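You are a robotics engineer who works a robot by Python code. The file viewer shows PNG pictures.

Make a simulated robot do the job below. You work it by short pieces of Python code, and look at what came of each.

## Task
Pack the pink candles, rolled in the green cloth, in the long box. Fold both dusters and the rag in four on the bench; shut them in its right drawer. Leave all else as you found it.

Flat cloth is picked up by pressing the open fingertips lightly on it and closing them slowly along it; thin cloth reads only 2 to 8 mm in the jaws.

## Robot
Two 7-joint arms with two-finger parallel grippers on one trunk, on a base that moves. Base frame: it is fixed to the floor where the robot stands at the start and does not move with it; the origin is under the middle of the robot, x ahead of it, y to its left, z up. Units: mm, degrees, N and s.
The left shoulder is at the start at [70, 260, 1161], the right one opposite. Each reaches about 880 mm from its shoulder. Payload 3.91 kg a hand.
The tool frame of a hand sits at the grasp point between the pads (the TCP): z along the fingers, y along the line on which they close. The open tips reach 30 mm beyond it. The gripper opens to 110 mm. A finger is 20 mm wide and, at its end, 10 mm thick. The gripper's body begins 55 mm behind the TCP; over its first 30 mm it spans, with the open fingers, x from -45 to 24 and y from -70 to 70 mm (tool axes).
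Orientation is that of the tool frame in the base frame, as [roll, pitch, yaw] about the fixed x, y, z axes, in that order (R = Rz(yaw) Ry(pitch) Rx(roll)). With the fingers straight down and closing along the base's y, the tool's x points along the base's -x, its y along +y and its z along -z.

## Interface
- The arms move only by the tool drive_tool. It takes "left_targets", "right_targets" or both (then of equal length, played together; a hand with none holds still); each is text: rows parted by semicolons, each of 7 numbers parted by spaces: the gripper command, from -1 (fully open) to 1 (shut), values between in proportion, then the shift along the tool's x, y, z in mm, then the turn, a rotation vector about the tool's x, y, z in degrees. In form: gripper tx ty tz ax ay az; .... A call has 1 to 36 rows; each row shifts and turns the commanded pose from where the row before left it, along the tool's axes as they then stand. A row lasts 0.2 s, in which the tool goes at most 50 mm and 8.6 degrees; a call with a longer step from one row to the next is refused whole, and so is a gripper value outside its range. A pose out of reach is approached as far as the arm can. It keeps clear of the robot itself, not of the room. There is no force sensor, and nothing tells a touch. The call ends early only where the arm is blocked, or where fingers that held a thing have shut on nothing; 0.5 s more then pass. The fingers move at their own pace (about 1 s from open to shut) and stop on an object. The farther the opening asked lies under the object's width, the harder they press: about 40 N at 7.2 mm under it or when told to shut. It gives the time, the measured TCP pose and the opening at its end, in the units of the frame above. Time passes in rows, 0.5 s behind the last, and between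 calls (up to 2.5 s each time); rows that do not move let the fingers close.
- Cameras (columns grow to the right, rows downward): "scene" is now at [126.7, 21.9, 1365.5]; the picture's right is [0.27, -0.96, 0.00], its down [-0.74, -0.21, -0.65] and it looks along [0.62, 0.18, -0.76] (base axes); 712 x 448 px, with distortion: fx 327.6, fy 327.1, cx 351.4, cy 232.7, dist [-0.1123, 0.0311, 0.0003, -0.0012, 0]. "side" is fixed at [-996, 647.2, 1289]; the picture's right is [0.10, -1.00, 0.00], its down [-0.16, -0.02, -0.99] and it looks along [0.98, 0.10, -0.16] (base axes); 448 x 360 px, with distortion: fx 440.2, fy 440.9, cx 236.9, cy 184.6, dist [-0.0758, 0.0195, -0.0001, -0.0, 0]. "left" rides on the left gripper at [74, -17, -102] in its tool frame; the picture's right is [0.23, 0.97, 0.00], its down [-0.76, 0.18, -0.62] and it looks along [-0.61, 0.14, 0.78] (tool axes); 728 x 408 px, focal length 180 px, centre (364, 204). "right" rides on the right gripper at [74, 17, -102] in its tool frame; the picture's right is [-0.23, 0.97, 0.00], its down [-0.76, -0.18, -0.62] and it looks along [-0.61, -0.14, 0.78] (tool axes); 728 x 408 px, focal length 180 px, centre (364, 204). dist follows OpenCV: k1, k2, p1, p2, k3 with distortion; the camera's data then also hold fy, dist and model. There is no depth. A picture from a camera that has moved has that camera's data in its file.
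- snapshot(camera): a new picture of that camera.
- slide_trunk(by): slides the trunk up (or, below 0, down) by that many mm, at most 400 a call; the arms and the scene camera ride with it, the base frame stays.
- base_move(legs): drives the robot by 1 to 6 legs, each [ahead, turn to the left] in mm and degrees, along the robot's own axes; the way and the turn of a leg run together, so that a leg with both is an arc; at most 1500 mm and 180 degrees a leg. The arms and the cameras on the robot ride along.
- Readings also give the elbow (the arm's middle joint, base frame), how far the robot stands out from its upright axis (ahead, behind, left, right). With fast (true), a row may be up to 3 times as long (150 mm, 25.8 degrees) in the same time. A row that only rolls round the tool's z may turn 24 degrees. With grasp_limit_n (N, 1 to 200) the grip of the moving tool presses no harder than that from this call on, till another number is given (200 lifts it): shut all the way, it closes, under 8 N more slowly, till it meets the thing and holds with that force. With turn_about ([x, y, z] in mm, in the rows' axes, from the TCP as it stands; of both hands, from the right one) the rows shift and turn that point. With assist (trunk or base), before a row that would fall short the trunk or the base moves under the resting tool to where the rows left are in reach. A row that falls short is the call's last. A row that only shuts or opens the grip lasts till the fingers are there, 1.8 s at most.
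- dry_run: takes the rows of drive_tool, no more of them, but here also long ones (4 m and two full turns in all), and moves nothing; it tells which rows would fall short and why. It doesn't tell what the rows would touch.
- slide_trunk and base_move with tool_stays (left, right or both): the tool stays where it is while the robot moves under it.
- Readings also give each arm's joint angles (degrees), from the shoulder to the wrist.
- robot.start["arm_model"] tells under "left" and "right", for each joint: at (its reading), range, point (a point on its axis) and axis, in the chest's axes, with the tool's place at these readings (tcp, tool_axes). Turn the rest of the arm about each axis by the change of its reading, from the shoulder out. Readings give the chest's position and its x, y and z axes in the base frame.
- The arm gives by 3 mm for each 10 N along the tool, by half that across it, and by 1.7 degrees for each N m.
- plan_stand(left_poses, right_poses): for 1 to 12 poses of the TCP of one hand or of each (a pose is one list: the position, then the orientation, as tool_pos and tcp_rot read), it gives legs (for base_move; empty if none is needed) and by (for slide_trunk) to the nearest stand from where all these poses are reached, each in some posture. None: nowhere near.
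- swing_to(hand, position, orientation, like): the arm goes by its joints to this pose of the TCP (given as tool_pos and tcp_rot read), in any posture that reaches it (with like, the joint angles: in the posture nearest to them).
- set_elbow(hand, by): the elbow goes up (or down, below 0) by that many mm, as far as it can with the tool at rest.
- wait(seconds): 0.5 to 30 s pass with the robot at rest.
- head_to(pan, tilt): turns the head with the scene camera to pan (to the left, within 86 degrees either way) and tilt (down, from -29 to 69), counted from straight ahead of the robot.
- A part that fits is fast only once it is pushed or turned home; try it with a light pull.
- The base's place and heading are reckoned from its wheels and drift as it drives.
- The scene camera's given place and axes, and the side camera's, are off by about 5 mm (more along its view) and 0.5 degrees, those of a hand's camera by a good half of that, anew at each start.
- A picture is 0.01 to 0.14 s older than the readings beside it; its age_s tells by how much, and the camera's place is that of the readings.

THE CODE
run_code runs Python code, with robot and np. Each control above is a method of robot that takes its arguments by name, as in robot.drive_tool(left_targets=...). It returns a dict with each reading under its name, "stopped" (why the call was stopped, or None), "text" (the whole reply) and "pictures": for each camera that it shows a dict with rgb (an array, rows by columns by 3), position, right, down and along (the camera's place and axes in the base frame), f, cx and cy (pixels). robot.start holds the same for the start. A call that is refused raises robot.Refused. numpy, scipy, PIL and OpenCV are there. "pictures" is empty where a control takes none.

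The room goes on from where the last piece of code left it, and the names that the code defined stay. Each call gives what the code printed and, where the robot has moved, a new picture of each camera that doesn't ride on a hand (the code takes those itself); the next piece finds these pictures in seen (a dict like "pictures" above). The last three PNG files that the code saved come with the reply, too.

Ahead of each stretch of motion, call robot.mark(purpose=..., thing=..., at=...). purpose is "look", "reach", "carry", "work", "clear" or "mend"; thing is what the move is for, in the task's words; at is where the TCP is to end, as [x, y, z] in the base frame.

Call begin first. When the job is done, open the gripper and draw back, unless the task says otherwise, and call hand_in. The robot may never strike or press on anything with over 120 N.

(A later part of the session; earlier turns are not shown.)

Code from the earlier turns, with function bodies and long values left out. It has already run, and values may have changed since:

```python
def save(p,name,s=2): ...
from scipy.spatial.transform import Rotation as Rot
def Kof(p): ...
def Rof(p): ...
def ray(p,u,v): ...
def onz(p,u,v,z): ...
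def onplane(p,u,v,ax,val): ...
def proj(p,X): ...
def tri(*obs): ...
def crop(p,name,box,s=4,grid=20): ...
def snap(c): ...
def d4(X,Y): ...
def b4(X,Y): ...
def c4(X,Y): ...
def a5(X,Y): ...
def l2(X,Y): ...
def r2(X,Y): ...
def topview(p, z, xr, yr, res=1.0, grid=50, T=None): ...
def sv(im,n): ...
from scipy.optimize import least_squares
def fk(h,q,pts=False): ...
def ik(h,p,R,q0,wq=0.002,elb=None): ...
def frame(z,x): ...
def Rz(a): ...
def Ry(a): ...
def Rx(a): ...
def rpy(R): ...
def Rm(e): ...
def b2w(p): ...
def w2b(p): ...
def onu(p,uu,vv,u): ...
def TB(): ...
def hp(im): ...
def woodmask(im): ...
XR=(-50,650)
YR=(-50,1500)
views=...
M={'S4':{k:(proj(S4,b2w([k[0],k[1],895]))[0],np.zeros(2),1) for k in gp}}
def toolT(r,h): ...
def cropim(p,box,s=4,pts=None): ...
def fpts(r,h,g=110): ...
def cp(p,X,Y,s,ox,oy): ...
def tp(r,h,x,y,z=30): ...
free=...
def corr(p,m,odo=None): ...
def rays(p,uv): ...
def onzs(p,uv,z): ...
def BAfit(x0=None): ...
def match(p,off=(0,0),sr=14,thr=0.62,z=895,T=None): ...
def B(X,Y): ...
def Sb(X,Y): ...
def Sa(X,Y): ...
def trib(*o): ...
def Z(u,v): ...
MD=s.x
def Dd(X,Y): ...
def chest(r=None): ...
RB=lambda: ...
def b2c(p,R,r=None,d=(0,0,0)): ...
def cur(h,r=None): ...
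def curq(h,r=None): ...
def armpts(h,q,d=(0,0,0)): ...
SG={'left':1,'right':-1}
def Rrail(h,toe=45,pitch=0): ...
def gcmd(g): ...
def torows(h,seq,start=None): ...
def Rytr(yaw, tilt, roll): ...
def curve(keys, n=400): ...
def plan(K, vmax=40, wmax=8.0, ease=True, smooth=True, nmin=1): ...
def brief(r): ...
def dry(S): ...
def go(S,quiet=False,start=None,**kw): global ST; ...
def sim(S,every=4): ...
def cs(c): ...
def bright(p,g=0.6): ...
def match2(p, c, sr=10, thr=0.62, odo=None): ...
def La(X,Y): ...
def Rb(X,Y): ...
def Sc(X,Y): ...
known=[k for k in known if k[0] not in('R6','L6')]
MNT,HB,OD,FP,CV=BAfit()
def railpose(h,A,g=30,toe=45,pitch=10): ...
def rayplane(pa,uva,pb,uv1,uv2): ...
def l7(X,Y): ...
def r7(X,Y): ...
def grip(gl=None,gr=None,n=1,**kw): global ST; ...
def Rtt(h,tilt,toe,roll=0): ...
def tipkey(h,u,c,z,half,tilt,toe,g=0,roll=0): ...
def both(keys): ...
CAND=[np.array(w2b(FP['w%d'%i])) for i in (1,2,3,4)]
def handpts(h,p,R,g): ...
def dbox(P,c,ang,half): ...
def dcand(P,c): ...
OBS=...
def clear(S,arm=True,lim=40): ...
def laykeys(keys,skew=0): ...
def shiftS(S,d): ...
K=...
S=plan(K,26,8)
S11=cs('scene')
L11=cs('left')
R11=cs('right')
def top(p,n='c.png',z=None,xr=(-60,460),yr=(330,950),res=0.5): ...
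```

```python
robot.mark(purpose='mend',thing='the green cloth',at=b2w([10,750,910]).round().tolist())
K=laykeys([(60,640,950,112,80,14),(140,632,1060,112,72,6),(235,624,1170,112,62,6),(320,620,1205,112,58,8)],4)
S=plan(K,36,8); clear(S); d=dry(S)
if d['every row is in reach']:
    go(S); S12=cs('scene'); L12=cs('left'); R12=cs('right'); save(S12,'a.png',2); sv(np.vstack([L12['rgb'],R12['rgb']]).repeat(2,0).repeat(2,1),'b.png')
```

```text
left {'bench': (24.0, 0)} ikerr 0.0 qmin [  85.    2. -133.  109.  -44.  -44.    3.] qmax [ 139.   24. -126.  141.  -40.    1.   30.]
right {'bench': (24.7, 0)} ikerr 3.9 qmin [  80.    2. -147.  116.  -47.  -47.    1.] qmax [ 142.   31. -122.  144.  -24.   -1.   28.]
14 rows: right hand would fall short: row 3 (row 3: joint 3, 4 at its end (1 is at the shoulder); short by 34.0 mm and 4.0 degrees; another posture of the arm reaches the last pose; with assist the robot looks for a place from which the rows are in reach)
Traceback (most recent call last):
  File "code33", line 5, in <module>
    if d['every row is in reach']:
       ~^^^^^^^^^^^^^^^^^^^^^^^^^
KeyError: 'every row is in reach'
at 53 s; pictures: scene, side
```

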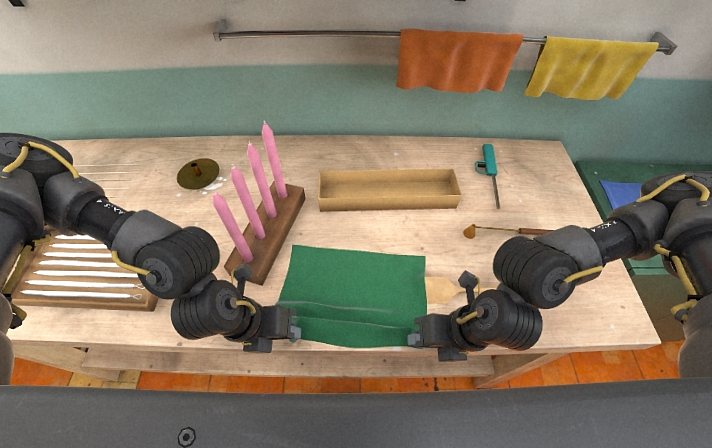

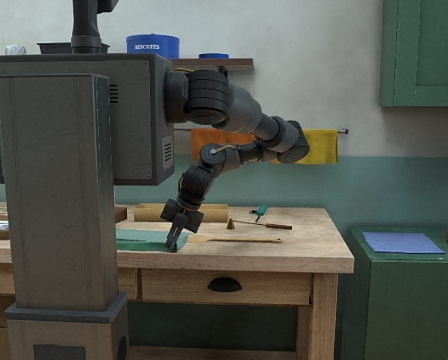

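```python
def ok(d): return 'every row is in reach' in d
ST=robot.base_move(legs=[[-65,0]],tool_stays='both'); brief(ST)
K=laykeys([(60,640,950,112,80,14),(140,632,1060,112,72,6),(235,624,1170,112,62,6),(320,620,1205,112,58,8)],4)
S=plan(K,36,8); clear(S); d=dry(S)
if ok(d):
    go(S); S12=cs('scene'); L12=cs('left'); R12=cs('right'); save(S12,'a.png',2); sv(np.vstack([L12['rgb'],R12['rgb']]).repeat(2,0).repeat(2,1),'b.png')
```

```text
left [ 24.7 766.6 918.5] z [ 12. -42. -90.] x [99.  0. 14.] gap 2.4 q [  82.   32. -120.  129.  -37.  -32.  -14.] elb [  55. 1096. 1246.]
right [ 12.6 519.1 919. ] z [ 13.  42. -90.] x [99.  0. 14.] gap 1.8 q [  73.   40. -110.  133.  -45.  -35.  -16.] elb [  34.  176. 1212.]
t 55.4 stopped None chest [-336.   650.3 1310.8]
left {'bench': (23.9, 0)} ikerr 0.0 qmin [  86.   13. -120.   92.  -62.  -31.  -12.] qmax [ 123.   29. -112.  131.  -42.    1.   16.]
right {'bench': (24.2, 0)} ikerr 0.0 qmin [  78.   24. -112.   99.  -71.  -34.  -17.] qmax [ 119.   37. -105.  135.  -51.   -4.   15.]
14 rows: every row is in reach
left [ 308.2  735.9 1230.6] z [ 52. -14. -84.] x [85.  0. 53.] gap 2.4 q [ 122.   13. -113.   92.  -58.    1.  -12.] elb [  54.  974. 1496.]
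right [ 299.6  504.3 1231.1] z [ 52.  14. -84.] x [85.  0. 53.] gap 1.8 q [ 119.   26. -107.   99.  -65.   -3.  -17.] elb [  53.  260. 1474.]
t 58.6 stopped None chest [-336.3  650.3 1310.5]
at 59 s; pictures: scene, side, a.png, b.png
```

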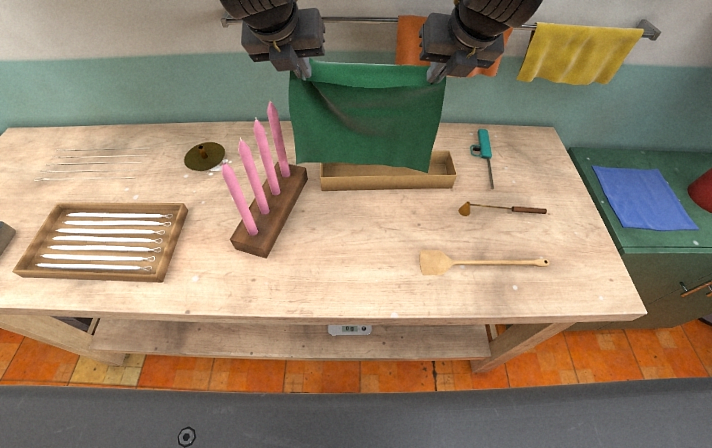

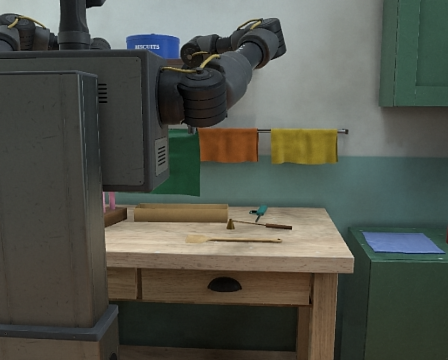

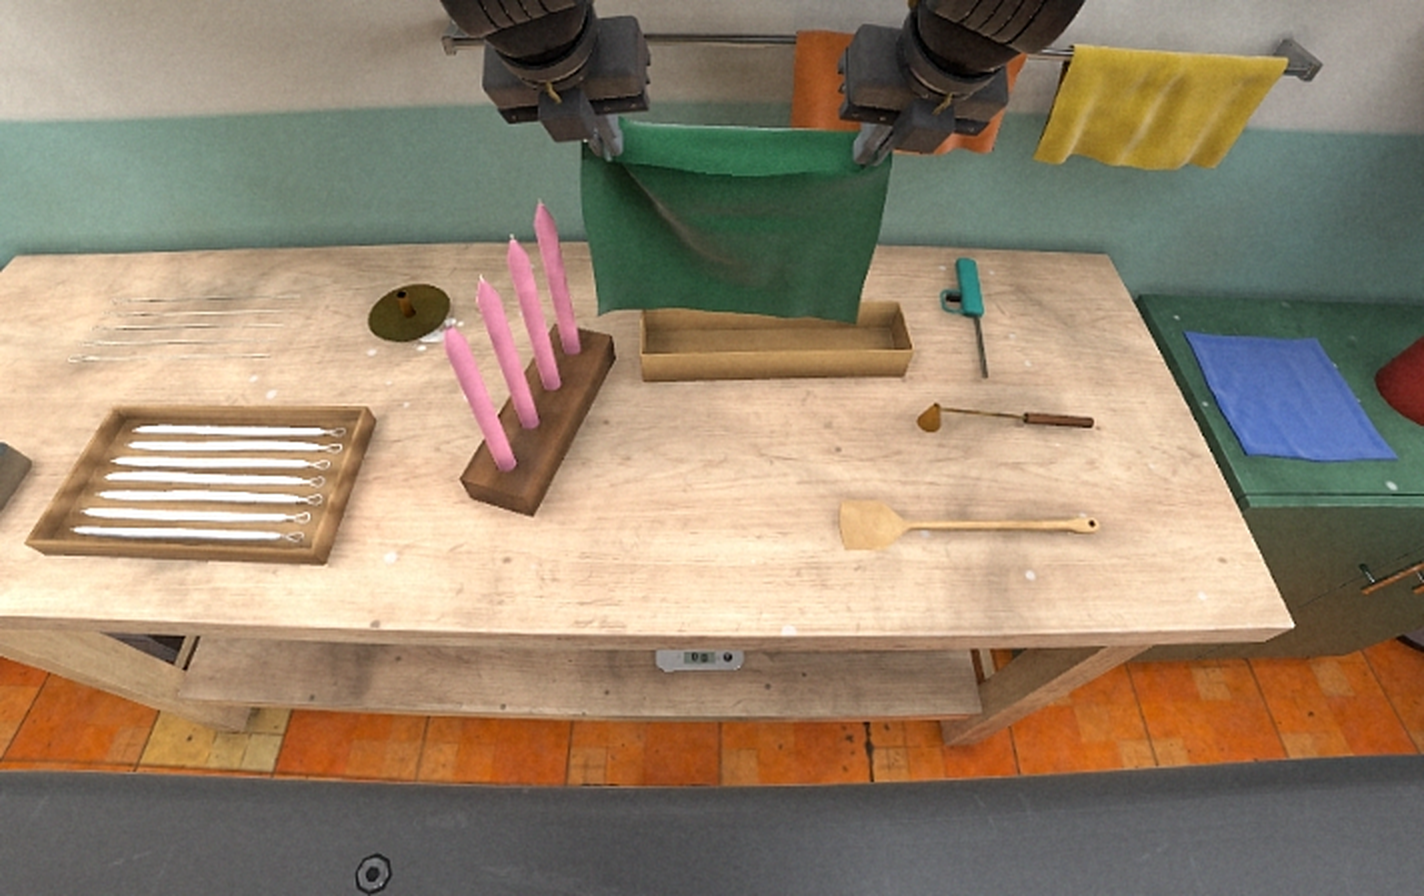

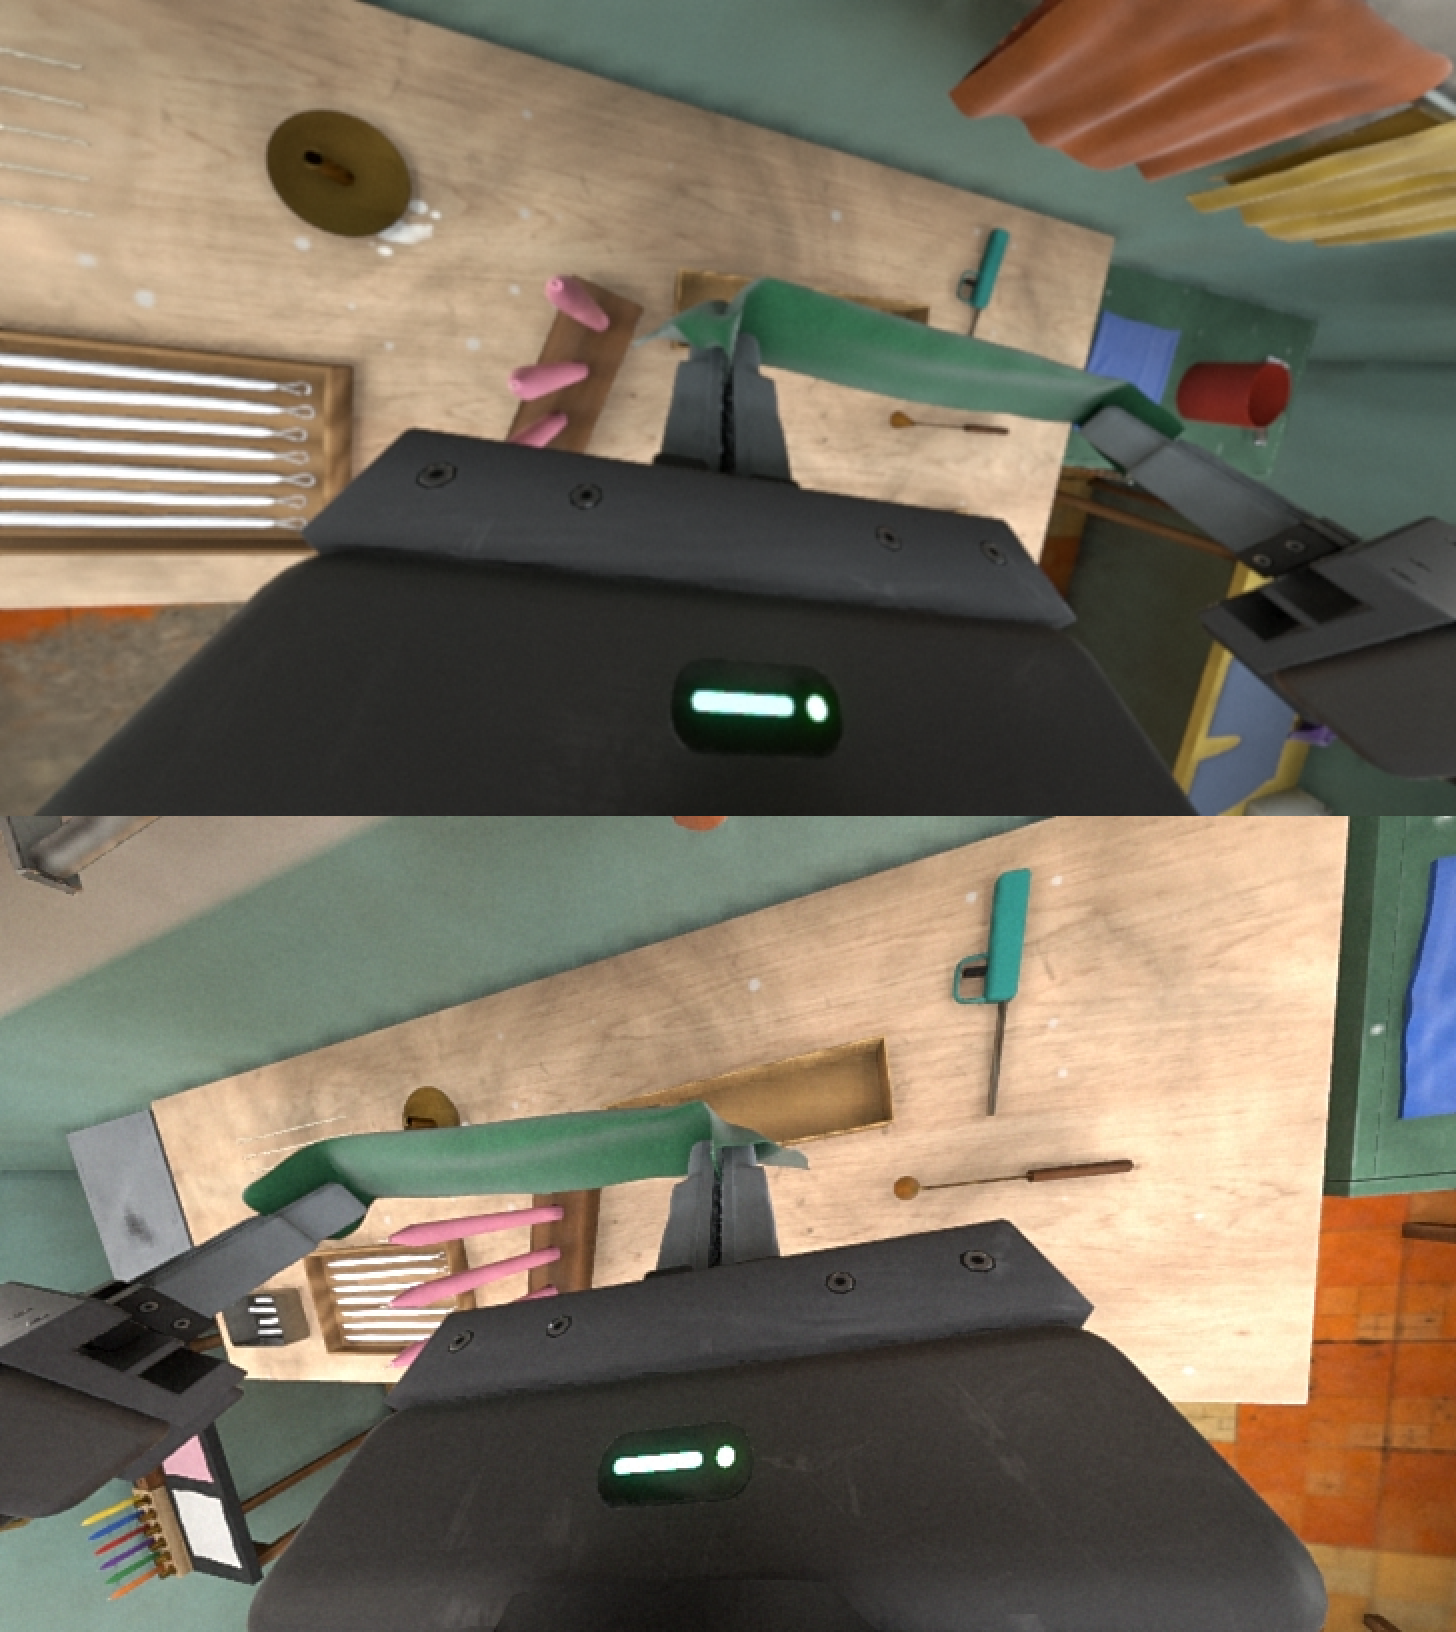

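```python
D12=cs('side'); crop(D12,'a.png',(140,120,240,230),8)
def h2(p,X,Y): return (p,X/2-.25,Y/2-.25)
print('BR',trib(h2(S12,857,323),(D12,199.5,195.3)))
for X,Y in [(600,316),(700,310),(857,323)]: print(onu(*h2(S12,X,Y),330),onu(*h2(S12,X,Y),345))
for X,Y in [(586,135),(890,155),(740,128),(740,177)]: print(onu(*h2(S12,X,Y),330),onu(*h2(S12,X,Y),345))
M_=match2(snap('scene'),'scene')
```

```text
BR (array([328.1, 476.9, 981.9]), [6.4, 6.4])
[330. 766. 992.] [345. 769. 978.]
[ 330.  652. 1002.] [345. 652. 988.]
[330. 471. 985.] [345. 467. 970.]
[ 330.  752. 1209.] [ 345.  755. 1201.]
[ 330.  481. 1194.] [ 345.  476. 1186.]
[ 330.  617. 1216.] [ 345.  617. 1208.]
[ 330.  615. 1168.] [ 345.  614. 1159.]
scene 297 [-1.2  0.7] [0.4 0.6]
at 61 s; pictures: a.png
```

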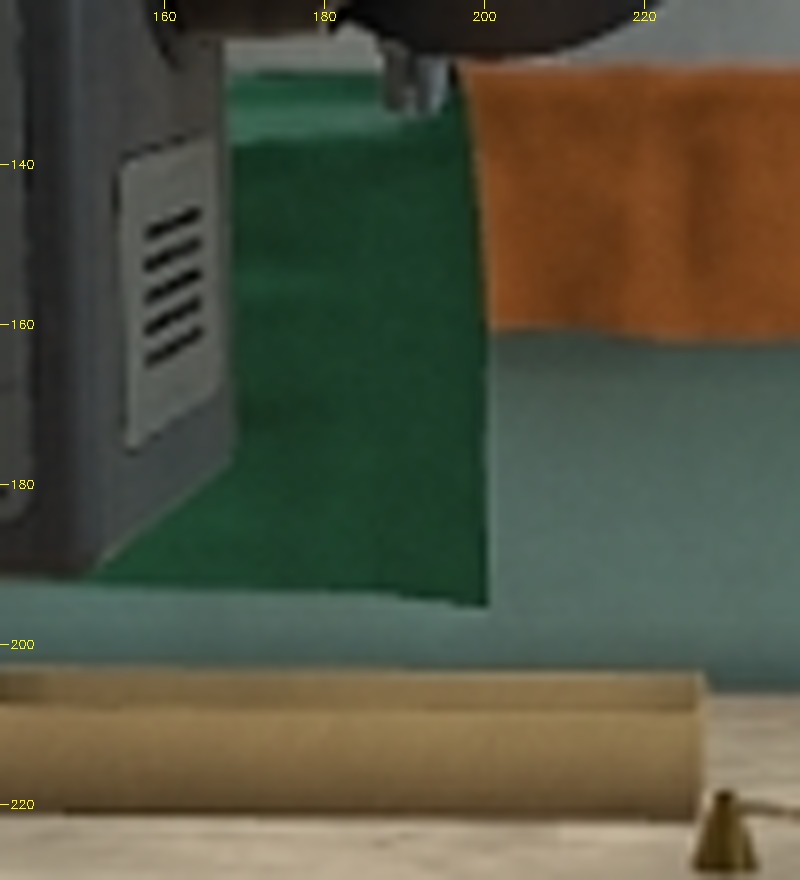

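```python
K=laykeys([(306,622,1150,112,58,4),(300,624,1098,112,58,2),(245,628,1060,112,60,0),(170,633,1006,112,64,2),(100,638,948,112,68,8),(50,641,908,112,72,18),(24,642,892,112,72,25)],3)
S=plan(K,24,8); clear(S); d=dry(S)
if ok(d):
    go(S); S13=cs('scene'); L13=cs('left'); R13=cs('right'); sv(np.vstack([L13['rgb'],R13['rgb']]).repeat(2,0).repeat(2,1),'b.png'); top(S13)
```

```text
left {'bench': (7.4, 19), 'c2': (39.8, 5)} ikerr 0.0 qmin [  77.    8. -124.   93.  -63.  -48.  -22.] qmax [ 121.   33. -114.  133.  -33.   -1.   20.]
right {'bench': (7.4, 19)} ikerr 0.0 qmin [  71.   17. -119.  100.  -70.  -49.  -25.] qmax [ 118.   41. -108.  136.  -37.   -5.   20.]
20 rows: every row is in reach
left [ 18.8 766.7 917.6] z [ 28. -42. -86.] x [95.  0. 31.] gap 2.4 q [  78.   33. -121.  133.  -33.  -48.  -21.] elb [  47. 1099. 1224.]
right [ 12.8 518.  917.2] z [ 29.  42. -86.] x [95. -0. 31.] gap 1.8 q [  69.   41. -111.  136.  -40.  -49.  -25.] elb [  23.  170. 1193.]
t 65.4 stopped None chest [-336.8  649.9 1311.2]
at 66 s; pictures: scene, side, b.png, c.png
```

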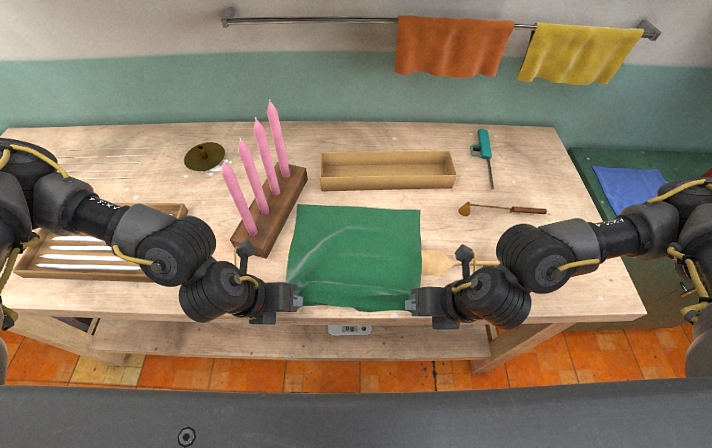

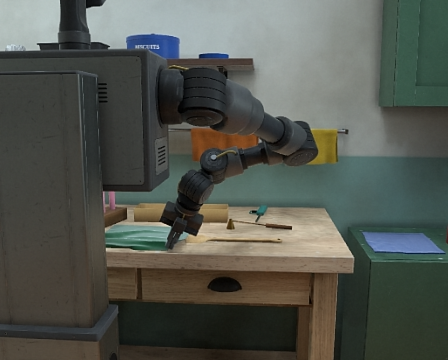

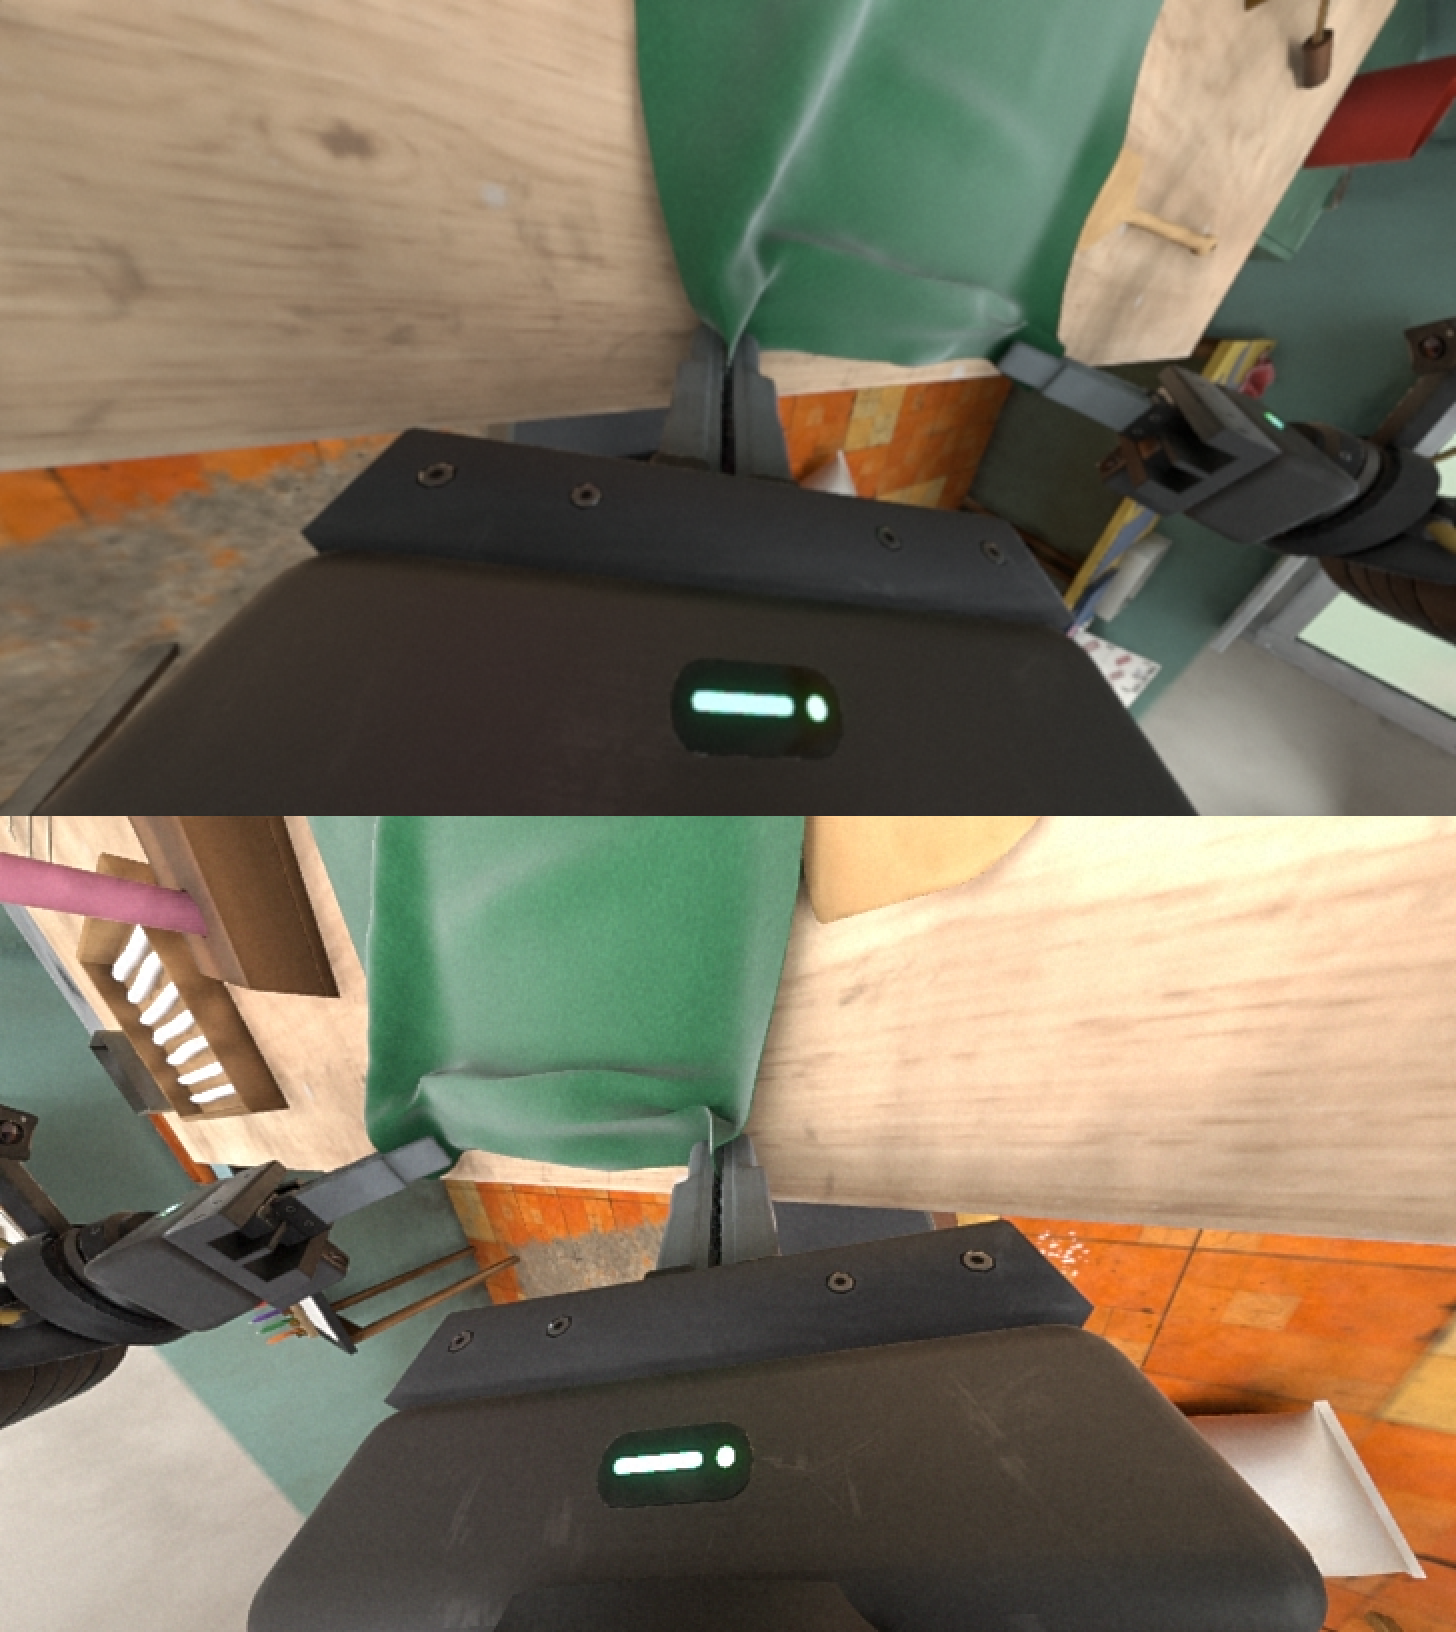

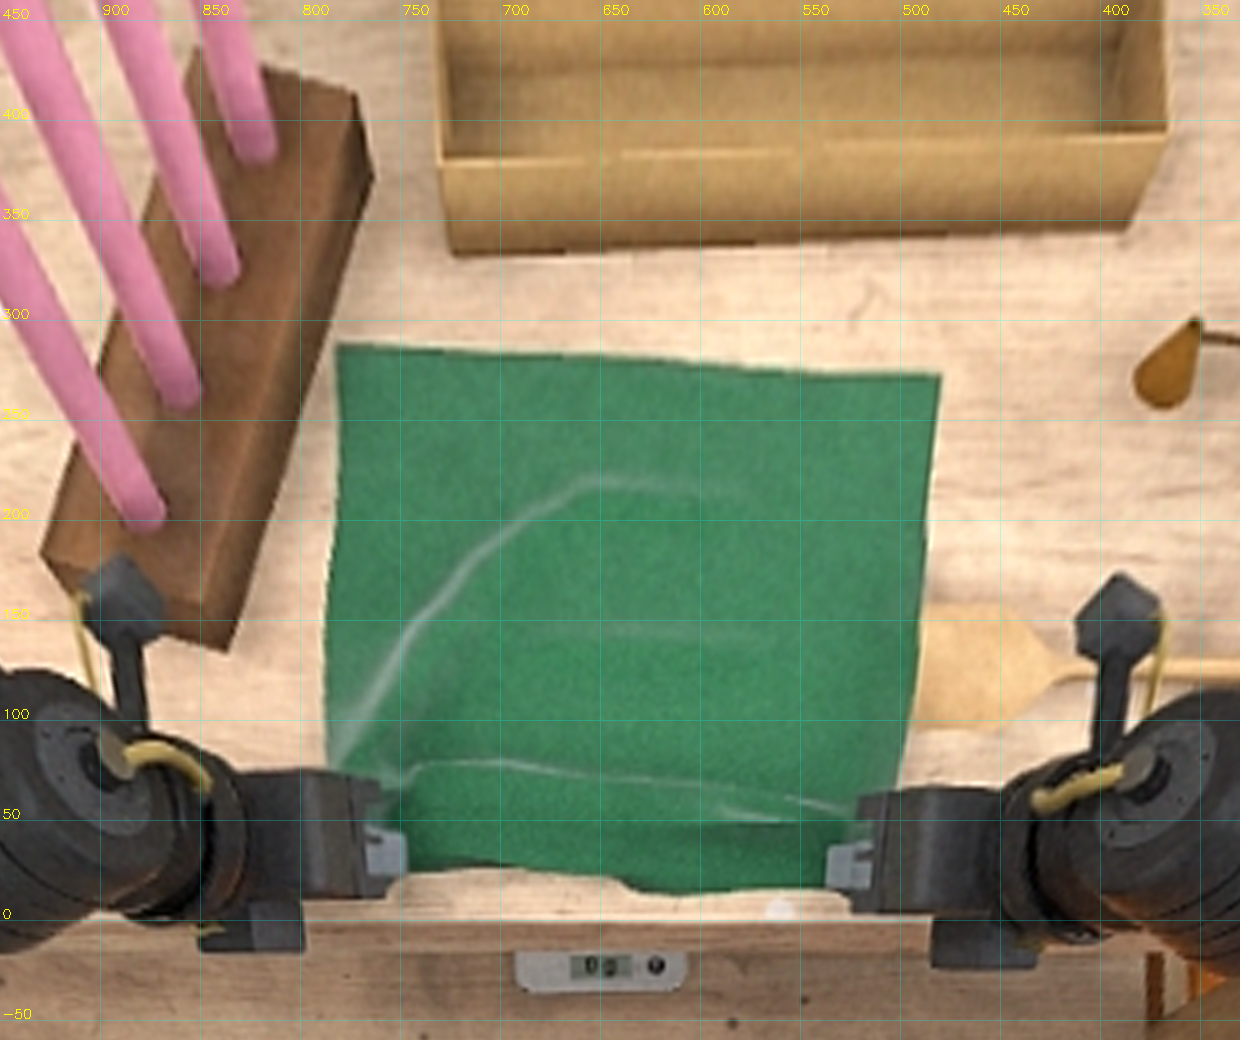

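```python
def uncorr(q,m):
    p=dict(q); R=Rot.from_rotvec(np.radians(m[3:6])).as_matrix().T@Rof(q); p['position']=np.array(q['position'])-R.T@m[:3]; p['right'],p['down'],p['along']=R; return p
for k,p,c,s in (('S11',S11,'scene',5),('L11',L11,'left',5),('R11',R11,'right',5),('S12',S12,'scene',6),('L12',L12,'left',6),('R12',R12,'right',6),('L13',L13,'left',6),('R13',R13,'right',6)):
    views[k]=(uncorr(p,MNT[c]),c,s); M[k]=match2(views[k][0],c,thr=0.55)
MNT,HB,OD,FP,CV=BAfit()
```

```text
scene 139 [-1.9  1. ] [0.5 0.9]
left 53 [-3.  -5.9] [1.2 1.9]
right 16 [-0.4  7. ] [2.6 2. ]
scene 299 [-1.4  0.7] [0.4 0.6]
left 105 [-2.7  0.9] [0.6 1.3]
right 126 [0.7 2.9] [0.4 0.8]
left 57 [-2.  -5.2] [1.  1.8]
right 19 [0.5 7.9] [2.7 2.6]
rms 0.4789862947251914 h 878.4 +- 0.6
{'scene': array([ 3.95,  1.19, -9.17,  0.37, -0.56, -0.31]), 'left': array([ 1.61, -0.31,  5.4 ,  0.12, -0.27,  0.23]), 'right': array([ 2.07,  4.52,  1.38,  0.21,  0.06, -0.26])} {4: None, 0: array([-3.2 , -7.17, -0.02]), 3: array([-3.94, -6.91,  0.15]), 5: array([ 0.78, -0.43, -0.02]), 6: array([ 0.78, -0.78, -0.  ])} {'w1': array([ 341.87, 1300.35, 1133.74]), 'w2': array([ 399.85, 1285.63, 1133.82]), 'w3': array([ 458.27, 1269.84, 1133.27]), 'gFL': array([ 719.48, 1341.09, 1071.65]), 'gFR': array([ 729.69, 1057.63, 1060.16]), 'gBR': array([ 740.43, 1050.17, 1074.89]), 'w4': array([ 516.66, 1254.81, 1133.24]), 'bBR': array([817.78, 454.85, 877.78])}
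known res [[1.0, -0.4], [1.0, 1.0], [-0.5, -0.6], [-1.0, 1.3], [-0.0, -1.0], [0.8, 0.1], [-1.6, -0.5], [-1.5, 0.0], [0.6, -0.0], [-1.0, -0.4], [-1.3, -0.4], [0.0, 0.3], [0.2, -0.6], [-1.0, 0.5], [1.4, -1.2], [-0.7, 0.0]]
at 66 s; pictures: none, as the robot has not moved
```

```python
def corr(p,m,odo=None):
    q=dict(p); R=Rof(p); U,_,Vt=np.linalg.svd(R); R=U@Vt
    pos=np.array(p['position'])+R.T@m[:3]; Rn=Rot.from_rotvec(np.radians(m[3:6])).as_matrix()@R
    if odo is not None:
        Z=Rz(odo[2]); pos=Z@pos+[odo[0],odo[1],0]; Rn=Rn@Z.T
    q['position']=pos; q['right'],q['down'],q['along']=Rn
    if len(m)>6:
        q['f']=p['f']*(1+m[6]/100); q['fy']=p.get('fy',p['f'])*(1+m[6]/100); q['cx']=p['cx']+m[7]; q['cy']=p['cy']+m[8]; q['dist']=np.array(p.get('dist',np.zeros(5)),float)+[m[9]/100,0,0,0,0]
    return q
def BAfit2(lens=(1,2,2,0.5),ks=1.0):
    stands=sorted({v[2] for v in views.values()}-{4}); fn=list(free); vn=list(views)
    def unpack(x):
        m={'scene':x[0:10],'left':x[10:20],'right':x[20:30]}; h=x[30]; i=31
        od={4:None}
        for s in stands: od[s]=x[i:i+3]; i+=3
        F={n:x[i+3*j:i+3*j+3] for j,n in enumerate(fn)}; i+=3*len(fn)
        E={n:np.r_[x[i+6*j:i+6*j+6],0,0,0,0] for j,n in enumerate(vn)}
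        return m,h,od,F,E
    def f(x,show=False):
        m,h,od,F,E=unpack(x); C={k:corr(v[0],m[v[1]]+E[k],od[v[2]]) for k,v in views.items()}; e=[]
        for k,mm in M.items():
            if k=='S4' or len(mm)<8: continue
            ks_=list(mm); P=onzs(C['S4'],[M['S4'][g][0] for g in ks_],h)
            Q=onzs(C[k],[mm[g][0] for g in ks_],h)
            e.append(((Q-P)[:,:2]/(0.8*max(1,np.sqrt(len(ks_)/40)))).ravel())
            if show: print(k,len(ks_),(Q-P)[:,:2].mean(0),(Q-P)[:,:2].std(0),(E[k][:3]),E[k][3:6]*10)
        for k,uv,X,s in known: e.append((proj(C[k],X)[0]-uv)/s/ks)
        for n in fn:
            for k,uv in free[n]: e.append((proj(C[k],F[n])[0]-uv)/0.7)
        for c,(a,b) in (('scene',(5,.5)),('left',(3,.3)),('right',(3,.3))): e.append(m[c]/np.array([a]*3+[b]*3+(list(lens) if c!='scene' else [.01,.3,.3,.01])))
        for s in stands: e.append(od[s]/[30,30,1.5])
        for k in vn: e.append(E[k][:6]/np.array([.6]*3+[.1]*3))
        return np.concatenate(e)
    x=np.concatenate([np.zeros(30),[878],np.zeros(3*len(stands))]+[tri(*[(views[k][0],*uv) for k,uv in free[n]])[0] for n in fn]+[np.zeros(6*len(vn))])
    s=least_squares(f,x,loss='soft_l1',x_scale='jac'); J=s.jac; cov=np.linalg.inv(J.T@J); f(s.x,True)
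    m,h,od,F,E=unpack(s.x); print('cost',s.cost,'h %.1f +- %.1f'%(h,np.sqrt(cov[30,30])))
    with np.printoptions(precision=2): print(m,od)
    C={k:corr(v[0],m[v[1]]+E[k],od[v[2]]) for k,v in views.items()}
    print('known res',np.array([proj(C[k],X)[0]-uv for k,uv,X,s in known]).round(1).tolist())
    return m,h,od,F,C
res_a=BAfit2(lens=(.01,.5,.5,.01)); res_b=BAfit2()
```

```text
R4 200 [-0. -0.] [0.2 0.5] [-0.4 -0.7  0.2] [-1.4 -0.3 -0.4]
L4 49 [0.1 0.2] [0.3 1.5] [0.2 0.1 0.8] [-0.4 -0.8 -0.1]
S3 216 [-0.  0.] [0.3 0.8] [-0.   0.1  0.1] [ 0.2 -0.2  0.2]
S0 84 [0.  0.1] [0.3 1.1] [-0.4 -0.4 -0.3] [ 0.   0.4 -0.4]
S1 94 [0.  0.1] [0.4 1.3] [ 0.1  0.1 -0.5] [-0.1  0.2 -0.2]
S2 93 [-0.  0.] [0.6 1.4] [ 0.2 -0.1 -0.1] [-0.1  0.1 -0.1]
S5 241 [-0.  0.] [0.3 0.5] [ 0.3 -0.3  2.3] [ 0.7 -0.4 -0.1]
S6 215 [ 0. -0.] [0.2 0.4] [-0.2  0.5 -0.8] [ 0.1 -0.1 -0. ]
L5 14 [-0.1 -0. ] [0.2 0.4] [0.1 0.1 1.5] [0.2 0.3 0.1]
R5 205 [0. 0.] [0.3 0.6] [-0.2 -0.3  1.7] [-2.   0.2 -0.8]
L6 11 [0.  0.9] [0.7 4.1] [ 0.2  1.6 -0.1] [ 0.  -0.7  0.1]
R6 9 [ 0.2 -0. ] [0.6 0.5] [-0.2  0.1 -0.3] [0.4 1.9 0.3]
S11 139 [0. 0.] [0.3 0.8] [ 0.   0.1 -0.1] [-0.5  0.   0.2]
L11 53 [ 0. -0.] [1.  1.2] [-0.2 -0.4 -0.7] [0.  0.3 0.1]
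R11 16 [ 0.7 -0. ] [2.4 0.9] [0.7 0.  0. ] [ 0.4 -0.1  0.6]
S12 299 [-0.  0.] [0.3 0.6] [ 0.1 -0.1  0.2] [-0.2 -0.   0.1]
L12 105 [-0.  0.] [0.6 0.7] [-0.2 -0.3 -0. ] [ 0.  -0.1  0.1]
R12 126 [ 0. -0.] [0.3 0.7] [-0.3  0.7 -0.4] [ 0.6 -0.6 -0.6]
L13 57 [0.  0.1] [0.7 1.2] [-0.1 -0.2 -0.4] [ 0.2  0.6 -0.1]
R13 19 [ 0.7 -0.2] [2.3 1.4] [ 1.1  0.3 -0.1] [ 0.8 -0.   0.7]
cost 453.64053276350194 h 879.9 +- 0.6
{'scene': array([ 3.51,  1.27, -9.18,  0.34, -0.56, -0.34, -0.  , -0.12, -0.06,  0.01]), 'left': array([ 1.2 , -0.74,  5.32,  0.01, -0.27,  0.23,  0.  , -0.4 , -0.85,  0.  ]), 'right': array([ 1.21,  3.84,  1.65,  0.14,  0.16, -0.3 , -0.  , -0.65, -0.83, -0.  ])} {4: None, 0: array([-2.48, -3.9 ,  0.01]), 3: array([-3.55, -3.48,  0.17]), 5: array([ 1.69, -0.53,  0.03]), 6: array([ 1.8 , -0.37,  0.03])}
known res [[1.6, -0.3], [1.4, 0.9], [-0.3, -0.7], [-0.8, 1.1], [0.0, -0.8], [0.8, 0.3], [-1.1, -0.4], [-1.0, 0.1], [1.1, 0.1], [-0.4, -0.3], [-0.7, -0.3], [0.3, 0.5], [0.5, -0.4], [-0.7, 0.7], [1.5, -1.4], [-0.6, -0.2]]
R4 200 [-0. -0.] [0.2 0.5] [-0.3 -0.7  0.3] [-1.4 -0.2 -0.4]
L4 49 [0.1 0.2] [0.3 1.5] [0.3 0.1 0.8] [-0.4 -0.8 -0.1]
S3 216 [-0.  0.] [0.3 0.8] [-0.   0.1  0.1] [ 0.2 -0.2  0.2]
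S0 84 [0.  0.1] [0.3 1.1] [-0.4 -0.3 -0.3] [-0.   0.4 -0.4]
S1 94 [0.  0.1] [0.4 1.3] [ 0.1  0.1 -0.5] [-0.1  0.1 -0.1]
S2 93 [-0.  0.] [0.6 1.4] [ 0.2 -0.2 -0.1] [-0.1  0.  -0.1]
S5 241 [-0.  0.] [0.3 0.5] [ 0.3 -0.3  2.3] [ 0.7 -0.4 -0.2]
S6 215 [ 0. -0.] [0.2 0.4] [-0.2  0.5 -0.8] [ 0.1 -0.1 -0. ]
L5 14 [-0.1 -0. ] [0.2 0.3] [0.1 0.1 1.6] [0.2 0.3 0.1]
R5 205 [0. 0.] [0.3 0.6] [-0.2 -0.4  1.9] [-2.1  0.3 -0.8]
L6 11 [-0.   0.9] [0.7 4.1] [ 0.1  1.5 -0.2] [-0.1 -0.8  0.1]
R6 9 [ 0.2 -0. ] [0.6 0.5] [-0.2  0.1 -0.3] [0.2 1.9 0.4]
S11 139 [0. 0.] [0.3 0.8] [ 0.   0.1 -0.1] [-0.5  0.   0.2]
L11 53 [ 0. -0.] [1.  1.2] [-0.1 -0.4 -0.6] [-0.   0.3  0.2]
R11 16 [ 0.7 -0. ] [2.4 0.9] [ 0.6  0.1 -0.1] [ 0.4 -0.2  0.5]
S12 299 [-0.  0.] [0.3 0.6] [ 0.1 -0.1  0.1] [-0.2 -0.   0. ]
L12 105 [-0.1 -0. ] [0.6 0.7] [-0.3 -0.4 -0.1] [ 0.  -0.1  0.1]
R12 126 [ 0. -0.] [0.3 0.7] [-0.3  0.6 -0.3] [ 0.7 -0.5 -0.7]
L13 57 [0.  0.1] [0.7 1.2] [-0.  -0.1 -0.2] [ 0.2  0.6 -0.1]
R13 19 [ 0.7 -0.2] [2.3 1.3] [ 1.   0.4 -0.2] [ 0.9 -0.1  0.6]
cost 450.13958010583127 h 879.9 +- 0.6
{'scene': array([ 3.51,  1.32, -9.19,  0.34, -0.57, -0.35, -0.  , -0.09, -0.06,  0.01]), 'left': array([ 1.  , -0.83,  5.06,  0.  , -0.27,  0.23,  0.1 , -0.52, -0.98,  0.  ]), 'right': array([ 1.02,  3.82,  1.88,  0.11,  0.16, -0.31, -0.03, -0.74, -0.95, -0.04])} {4: None, 0: array([-2.57, -3.66,  0.01]), 3: array([-3.63, -3.19,  0.17]), 5: array([ 1.82, -0.53,  0.04]), 6: array([ 2.06, -0.38,  0.04])}
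known res [[1.7, -0.3], [1.5, 0.9], [-0.3, -0.7], [-0.8, 1.1], [0.0, -0.7], [0.8, 0.4], [-0.8, -0.4], [-0.8, 0.2], [1.1, 0.1], [-0.4, -0.3], [-0.7, -0.4], [0.3, 0.5], [0.5, -0.4], [-0.7, 0.7], [1.4, -1.4], [-0.7, -0.1]]
at 66 s; pictures: none, as the robot has not moved
```

```python
MNT,HB,OD,FP,CV=res_a
ODO=OD[6]
def cs(c): 
    p=snap(c); q=corr(p,MNT[c] if c in MNT else MD); q['raw']=p; return q
REFH=hp(topview(CV['S4'],HB,XR,YR,1.0,0,TB()))
# candles as the present odometry sees them
def unodo(X,o): return Rz(-o[2])@(np.array(X)-[o[0],o[1],0])
CAND=[w2b(unodo(FP['w%d'%i],ODO)) for i in (1,2,3,4)]; print(CAND)
def candkey(i,back=0,dz=0,g=44,yaw=-40,zg=1010):
    R=Rytr(yaw,0,0); return (np.array([CAND[i][0],CAND[i][1],zg+dz])-(21+back)*R[:,2],R,g)
pl,Rl=cur('left'); pr,Rr=cur('right')
K={'left':[(pl+[0,2,3],Rl,20),(pl+[0,2,3]-45*Rl[:,2],Rl,24),([40,860,990],Rtt('left',45,35),34),candkey(0,75,0),candkey(0,40,0)],
   'right':[(pr+[0,-2,3],Rr,20),(pr+[0,-2,3]-45*Rr[:,2],Rr,24),([30,450,995],Rtt('right',75,22),30),([45,410,1010],Rtt('right',80,18),34),([50,400,1012],Rtt('right',80,18),34)]}
S=plan(K,36,8.3); clear(S); d=dry(S); sim({'left':S['left']},4)
```

```text
[array([ 176.1,  863.5, 1133.9]), array([ 233.4,  846.5, 1134.1]), array([ 290.9,  828.7, 1133.8]), array([ 348.7,  811.6, 1133.9])]
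left {'bench': (16.4, 0), 'c1': (27.5, 12)} ikerr 0.0 qmin [  41.   34. -125.  117.  -34.  -52. -131.] qmax [  86.   72. -103.  144.   46.    4.  -15.]
right {'bench': (15.8, 0)} ikerr 2.3 qmin [  73.   35. -147.  138.  -41.  -50.  -23.] qmax [ 110.   51. -113.  144.  -13.  -18.  -15.]
13 rows: right hand would fall short: row 3 (row 3: joint 3, 4 at its end (1 is at the shoulder); short by 11.0 mm and 1.0 degrees; another posture of the arm reaches the last pose; with assist the robot looks for a place from which the rows are in reach)
left 0 tcp [ 15. 774. 934.] q [  81.   34. -122.  136.  -34.  -48.  -18.] elb [  49. 1103. 1241.] j5 [   0.  892. 1152.] err 0.0
left 4 tcp [ 34. 850. 987.] q [  61.   65. -110.  142.    3.  -42.  -85.] elb [-119. 1244. 1211.] j5 [ -79. 1030. 1126.] err 0.0
left 8 tcp [  71.  909. 1006.] q [  44.   72. -106.  131.   36.  -11. -124.] elb [-182. 1263. 1201.] j5 [-123. 1083. 1063.] err 0.0
left 12 tcp [ 129.  903. 1010.] q [  42.   63. -103.  117.   46.    2. -131.] elb [-148. 1238. 1162.] j5 [ -77. 1073. 1012.] err 0.0
at 66 s; pictures: scene, side
```

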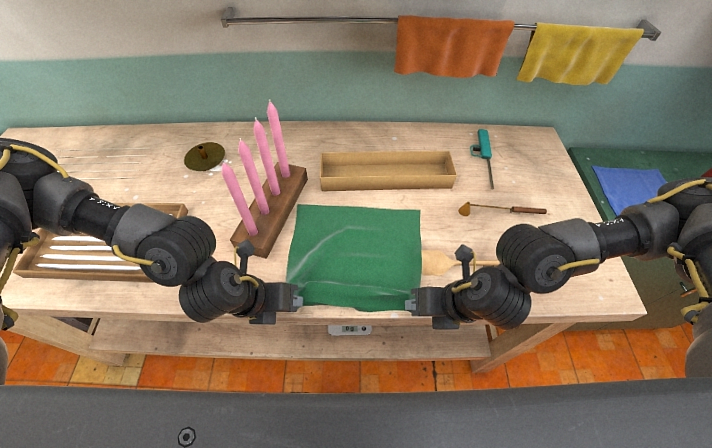

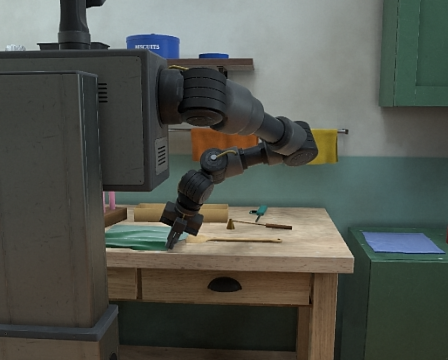

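```python
K['right']=[(pr+[0,-2,3],Rr,20),(pr+[4,-2,3]-40*Rr[:,2],Rtt('right',76,26),24),([60,440,975],Rtt('right',86,28),30),([100,390,990],Rtt('right',88,26),34),([110,375,995],Rtt('right',88,25),34)]
K['left'][1]=(pl+[0,2,3]-40*Rl[:,2],Rl,24)
S=plan(K,36,8.3)
pre={'left':[(pl+[0,2,3],Rl,0),(pl+[0,2,3],Rl,20)],'right':[(pr+[0,-2,3],Rr,0),(pr+[0,-2,3],Rr,20)]}
S={h:pre[h]+[(p,R,max(g,20)) for p,R,g in S[h]] for h in S}
clear(S); d=dry(S)
if ok(d):
    robot.mark(purpose='clear',thing='the green cloth',at=b2w(K['left'][1][0]).round().tolist())
    go({h:S[h][:2] for h in S},quiet=True)
    robot.mark(purpose='reach',thing='the first pink candle',at=b2w(candkey(0)[0]).round().tolist())
    go({h:S[h][2:] for h in S}); S14=cs('scene'); L14=cs('left'); save(L14,'b.png',2); top(S14)
```

```text
left {'bench': (3.8, 1), 'c1': (27.5, 14)} ikerr 0.0 qmin [  40.   33. -124.  117.  -34.  -52. -131.] qmax [  85.   72. -103.  144.   46.    4.  -18.]
right {'bench': (3.4, 1)} ikerr 0.0 qmin [  70.   41. -116.  118.  -48.  -49.  -32.] qmax [  96.   58. -111.  141.  -39.    5.  -17.]
15 rows: every row is in reach
left [ 129.5  903.2 1009. ] z [ 77. -64.   1.] x [ -0.   0. 100.] gap 43.3 q [  35.   64.  -93.  117.   41.    4. -132.] elb [-165. 1239. 1151.]
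right [110.1 375.  994.1] z [  3.  43. -90.] x [100.   0.   3.] gap 34.8 q [  90.   59. -108.  118.  -52.    4.  -33.] elb [ -39.   86. 1303.]
t 69.4 stopped None chest [-336.9  650.1 1311.1]
at 69 s; pictures: scene, side, b.png, c.png
```

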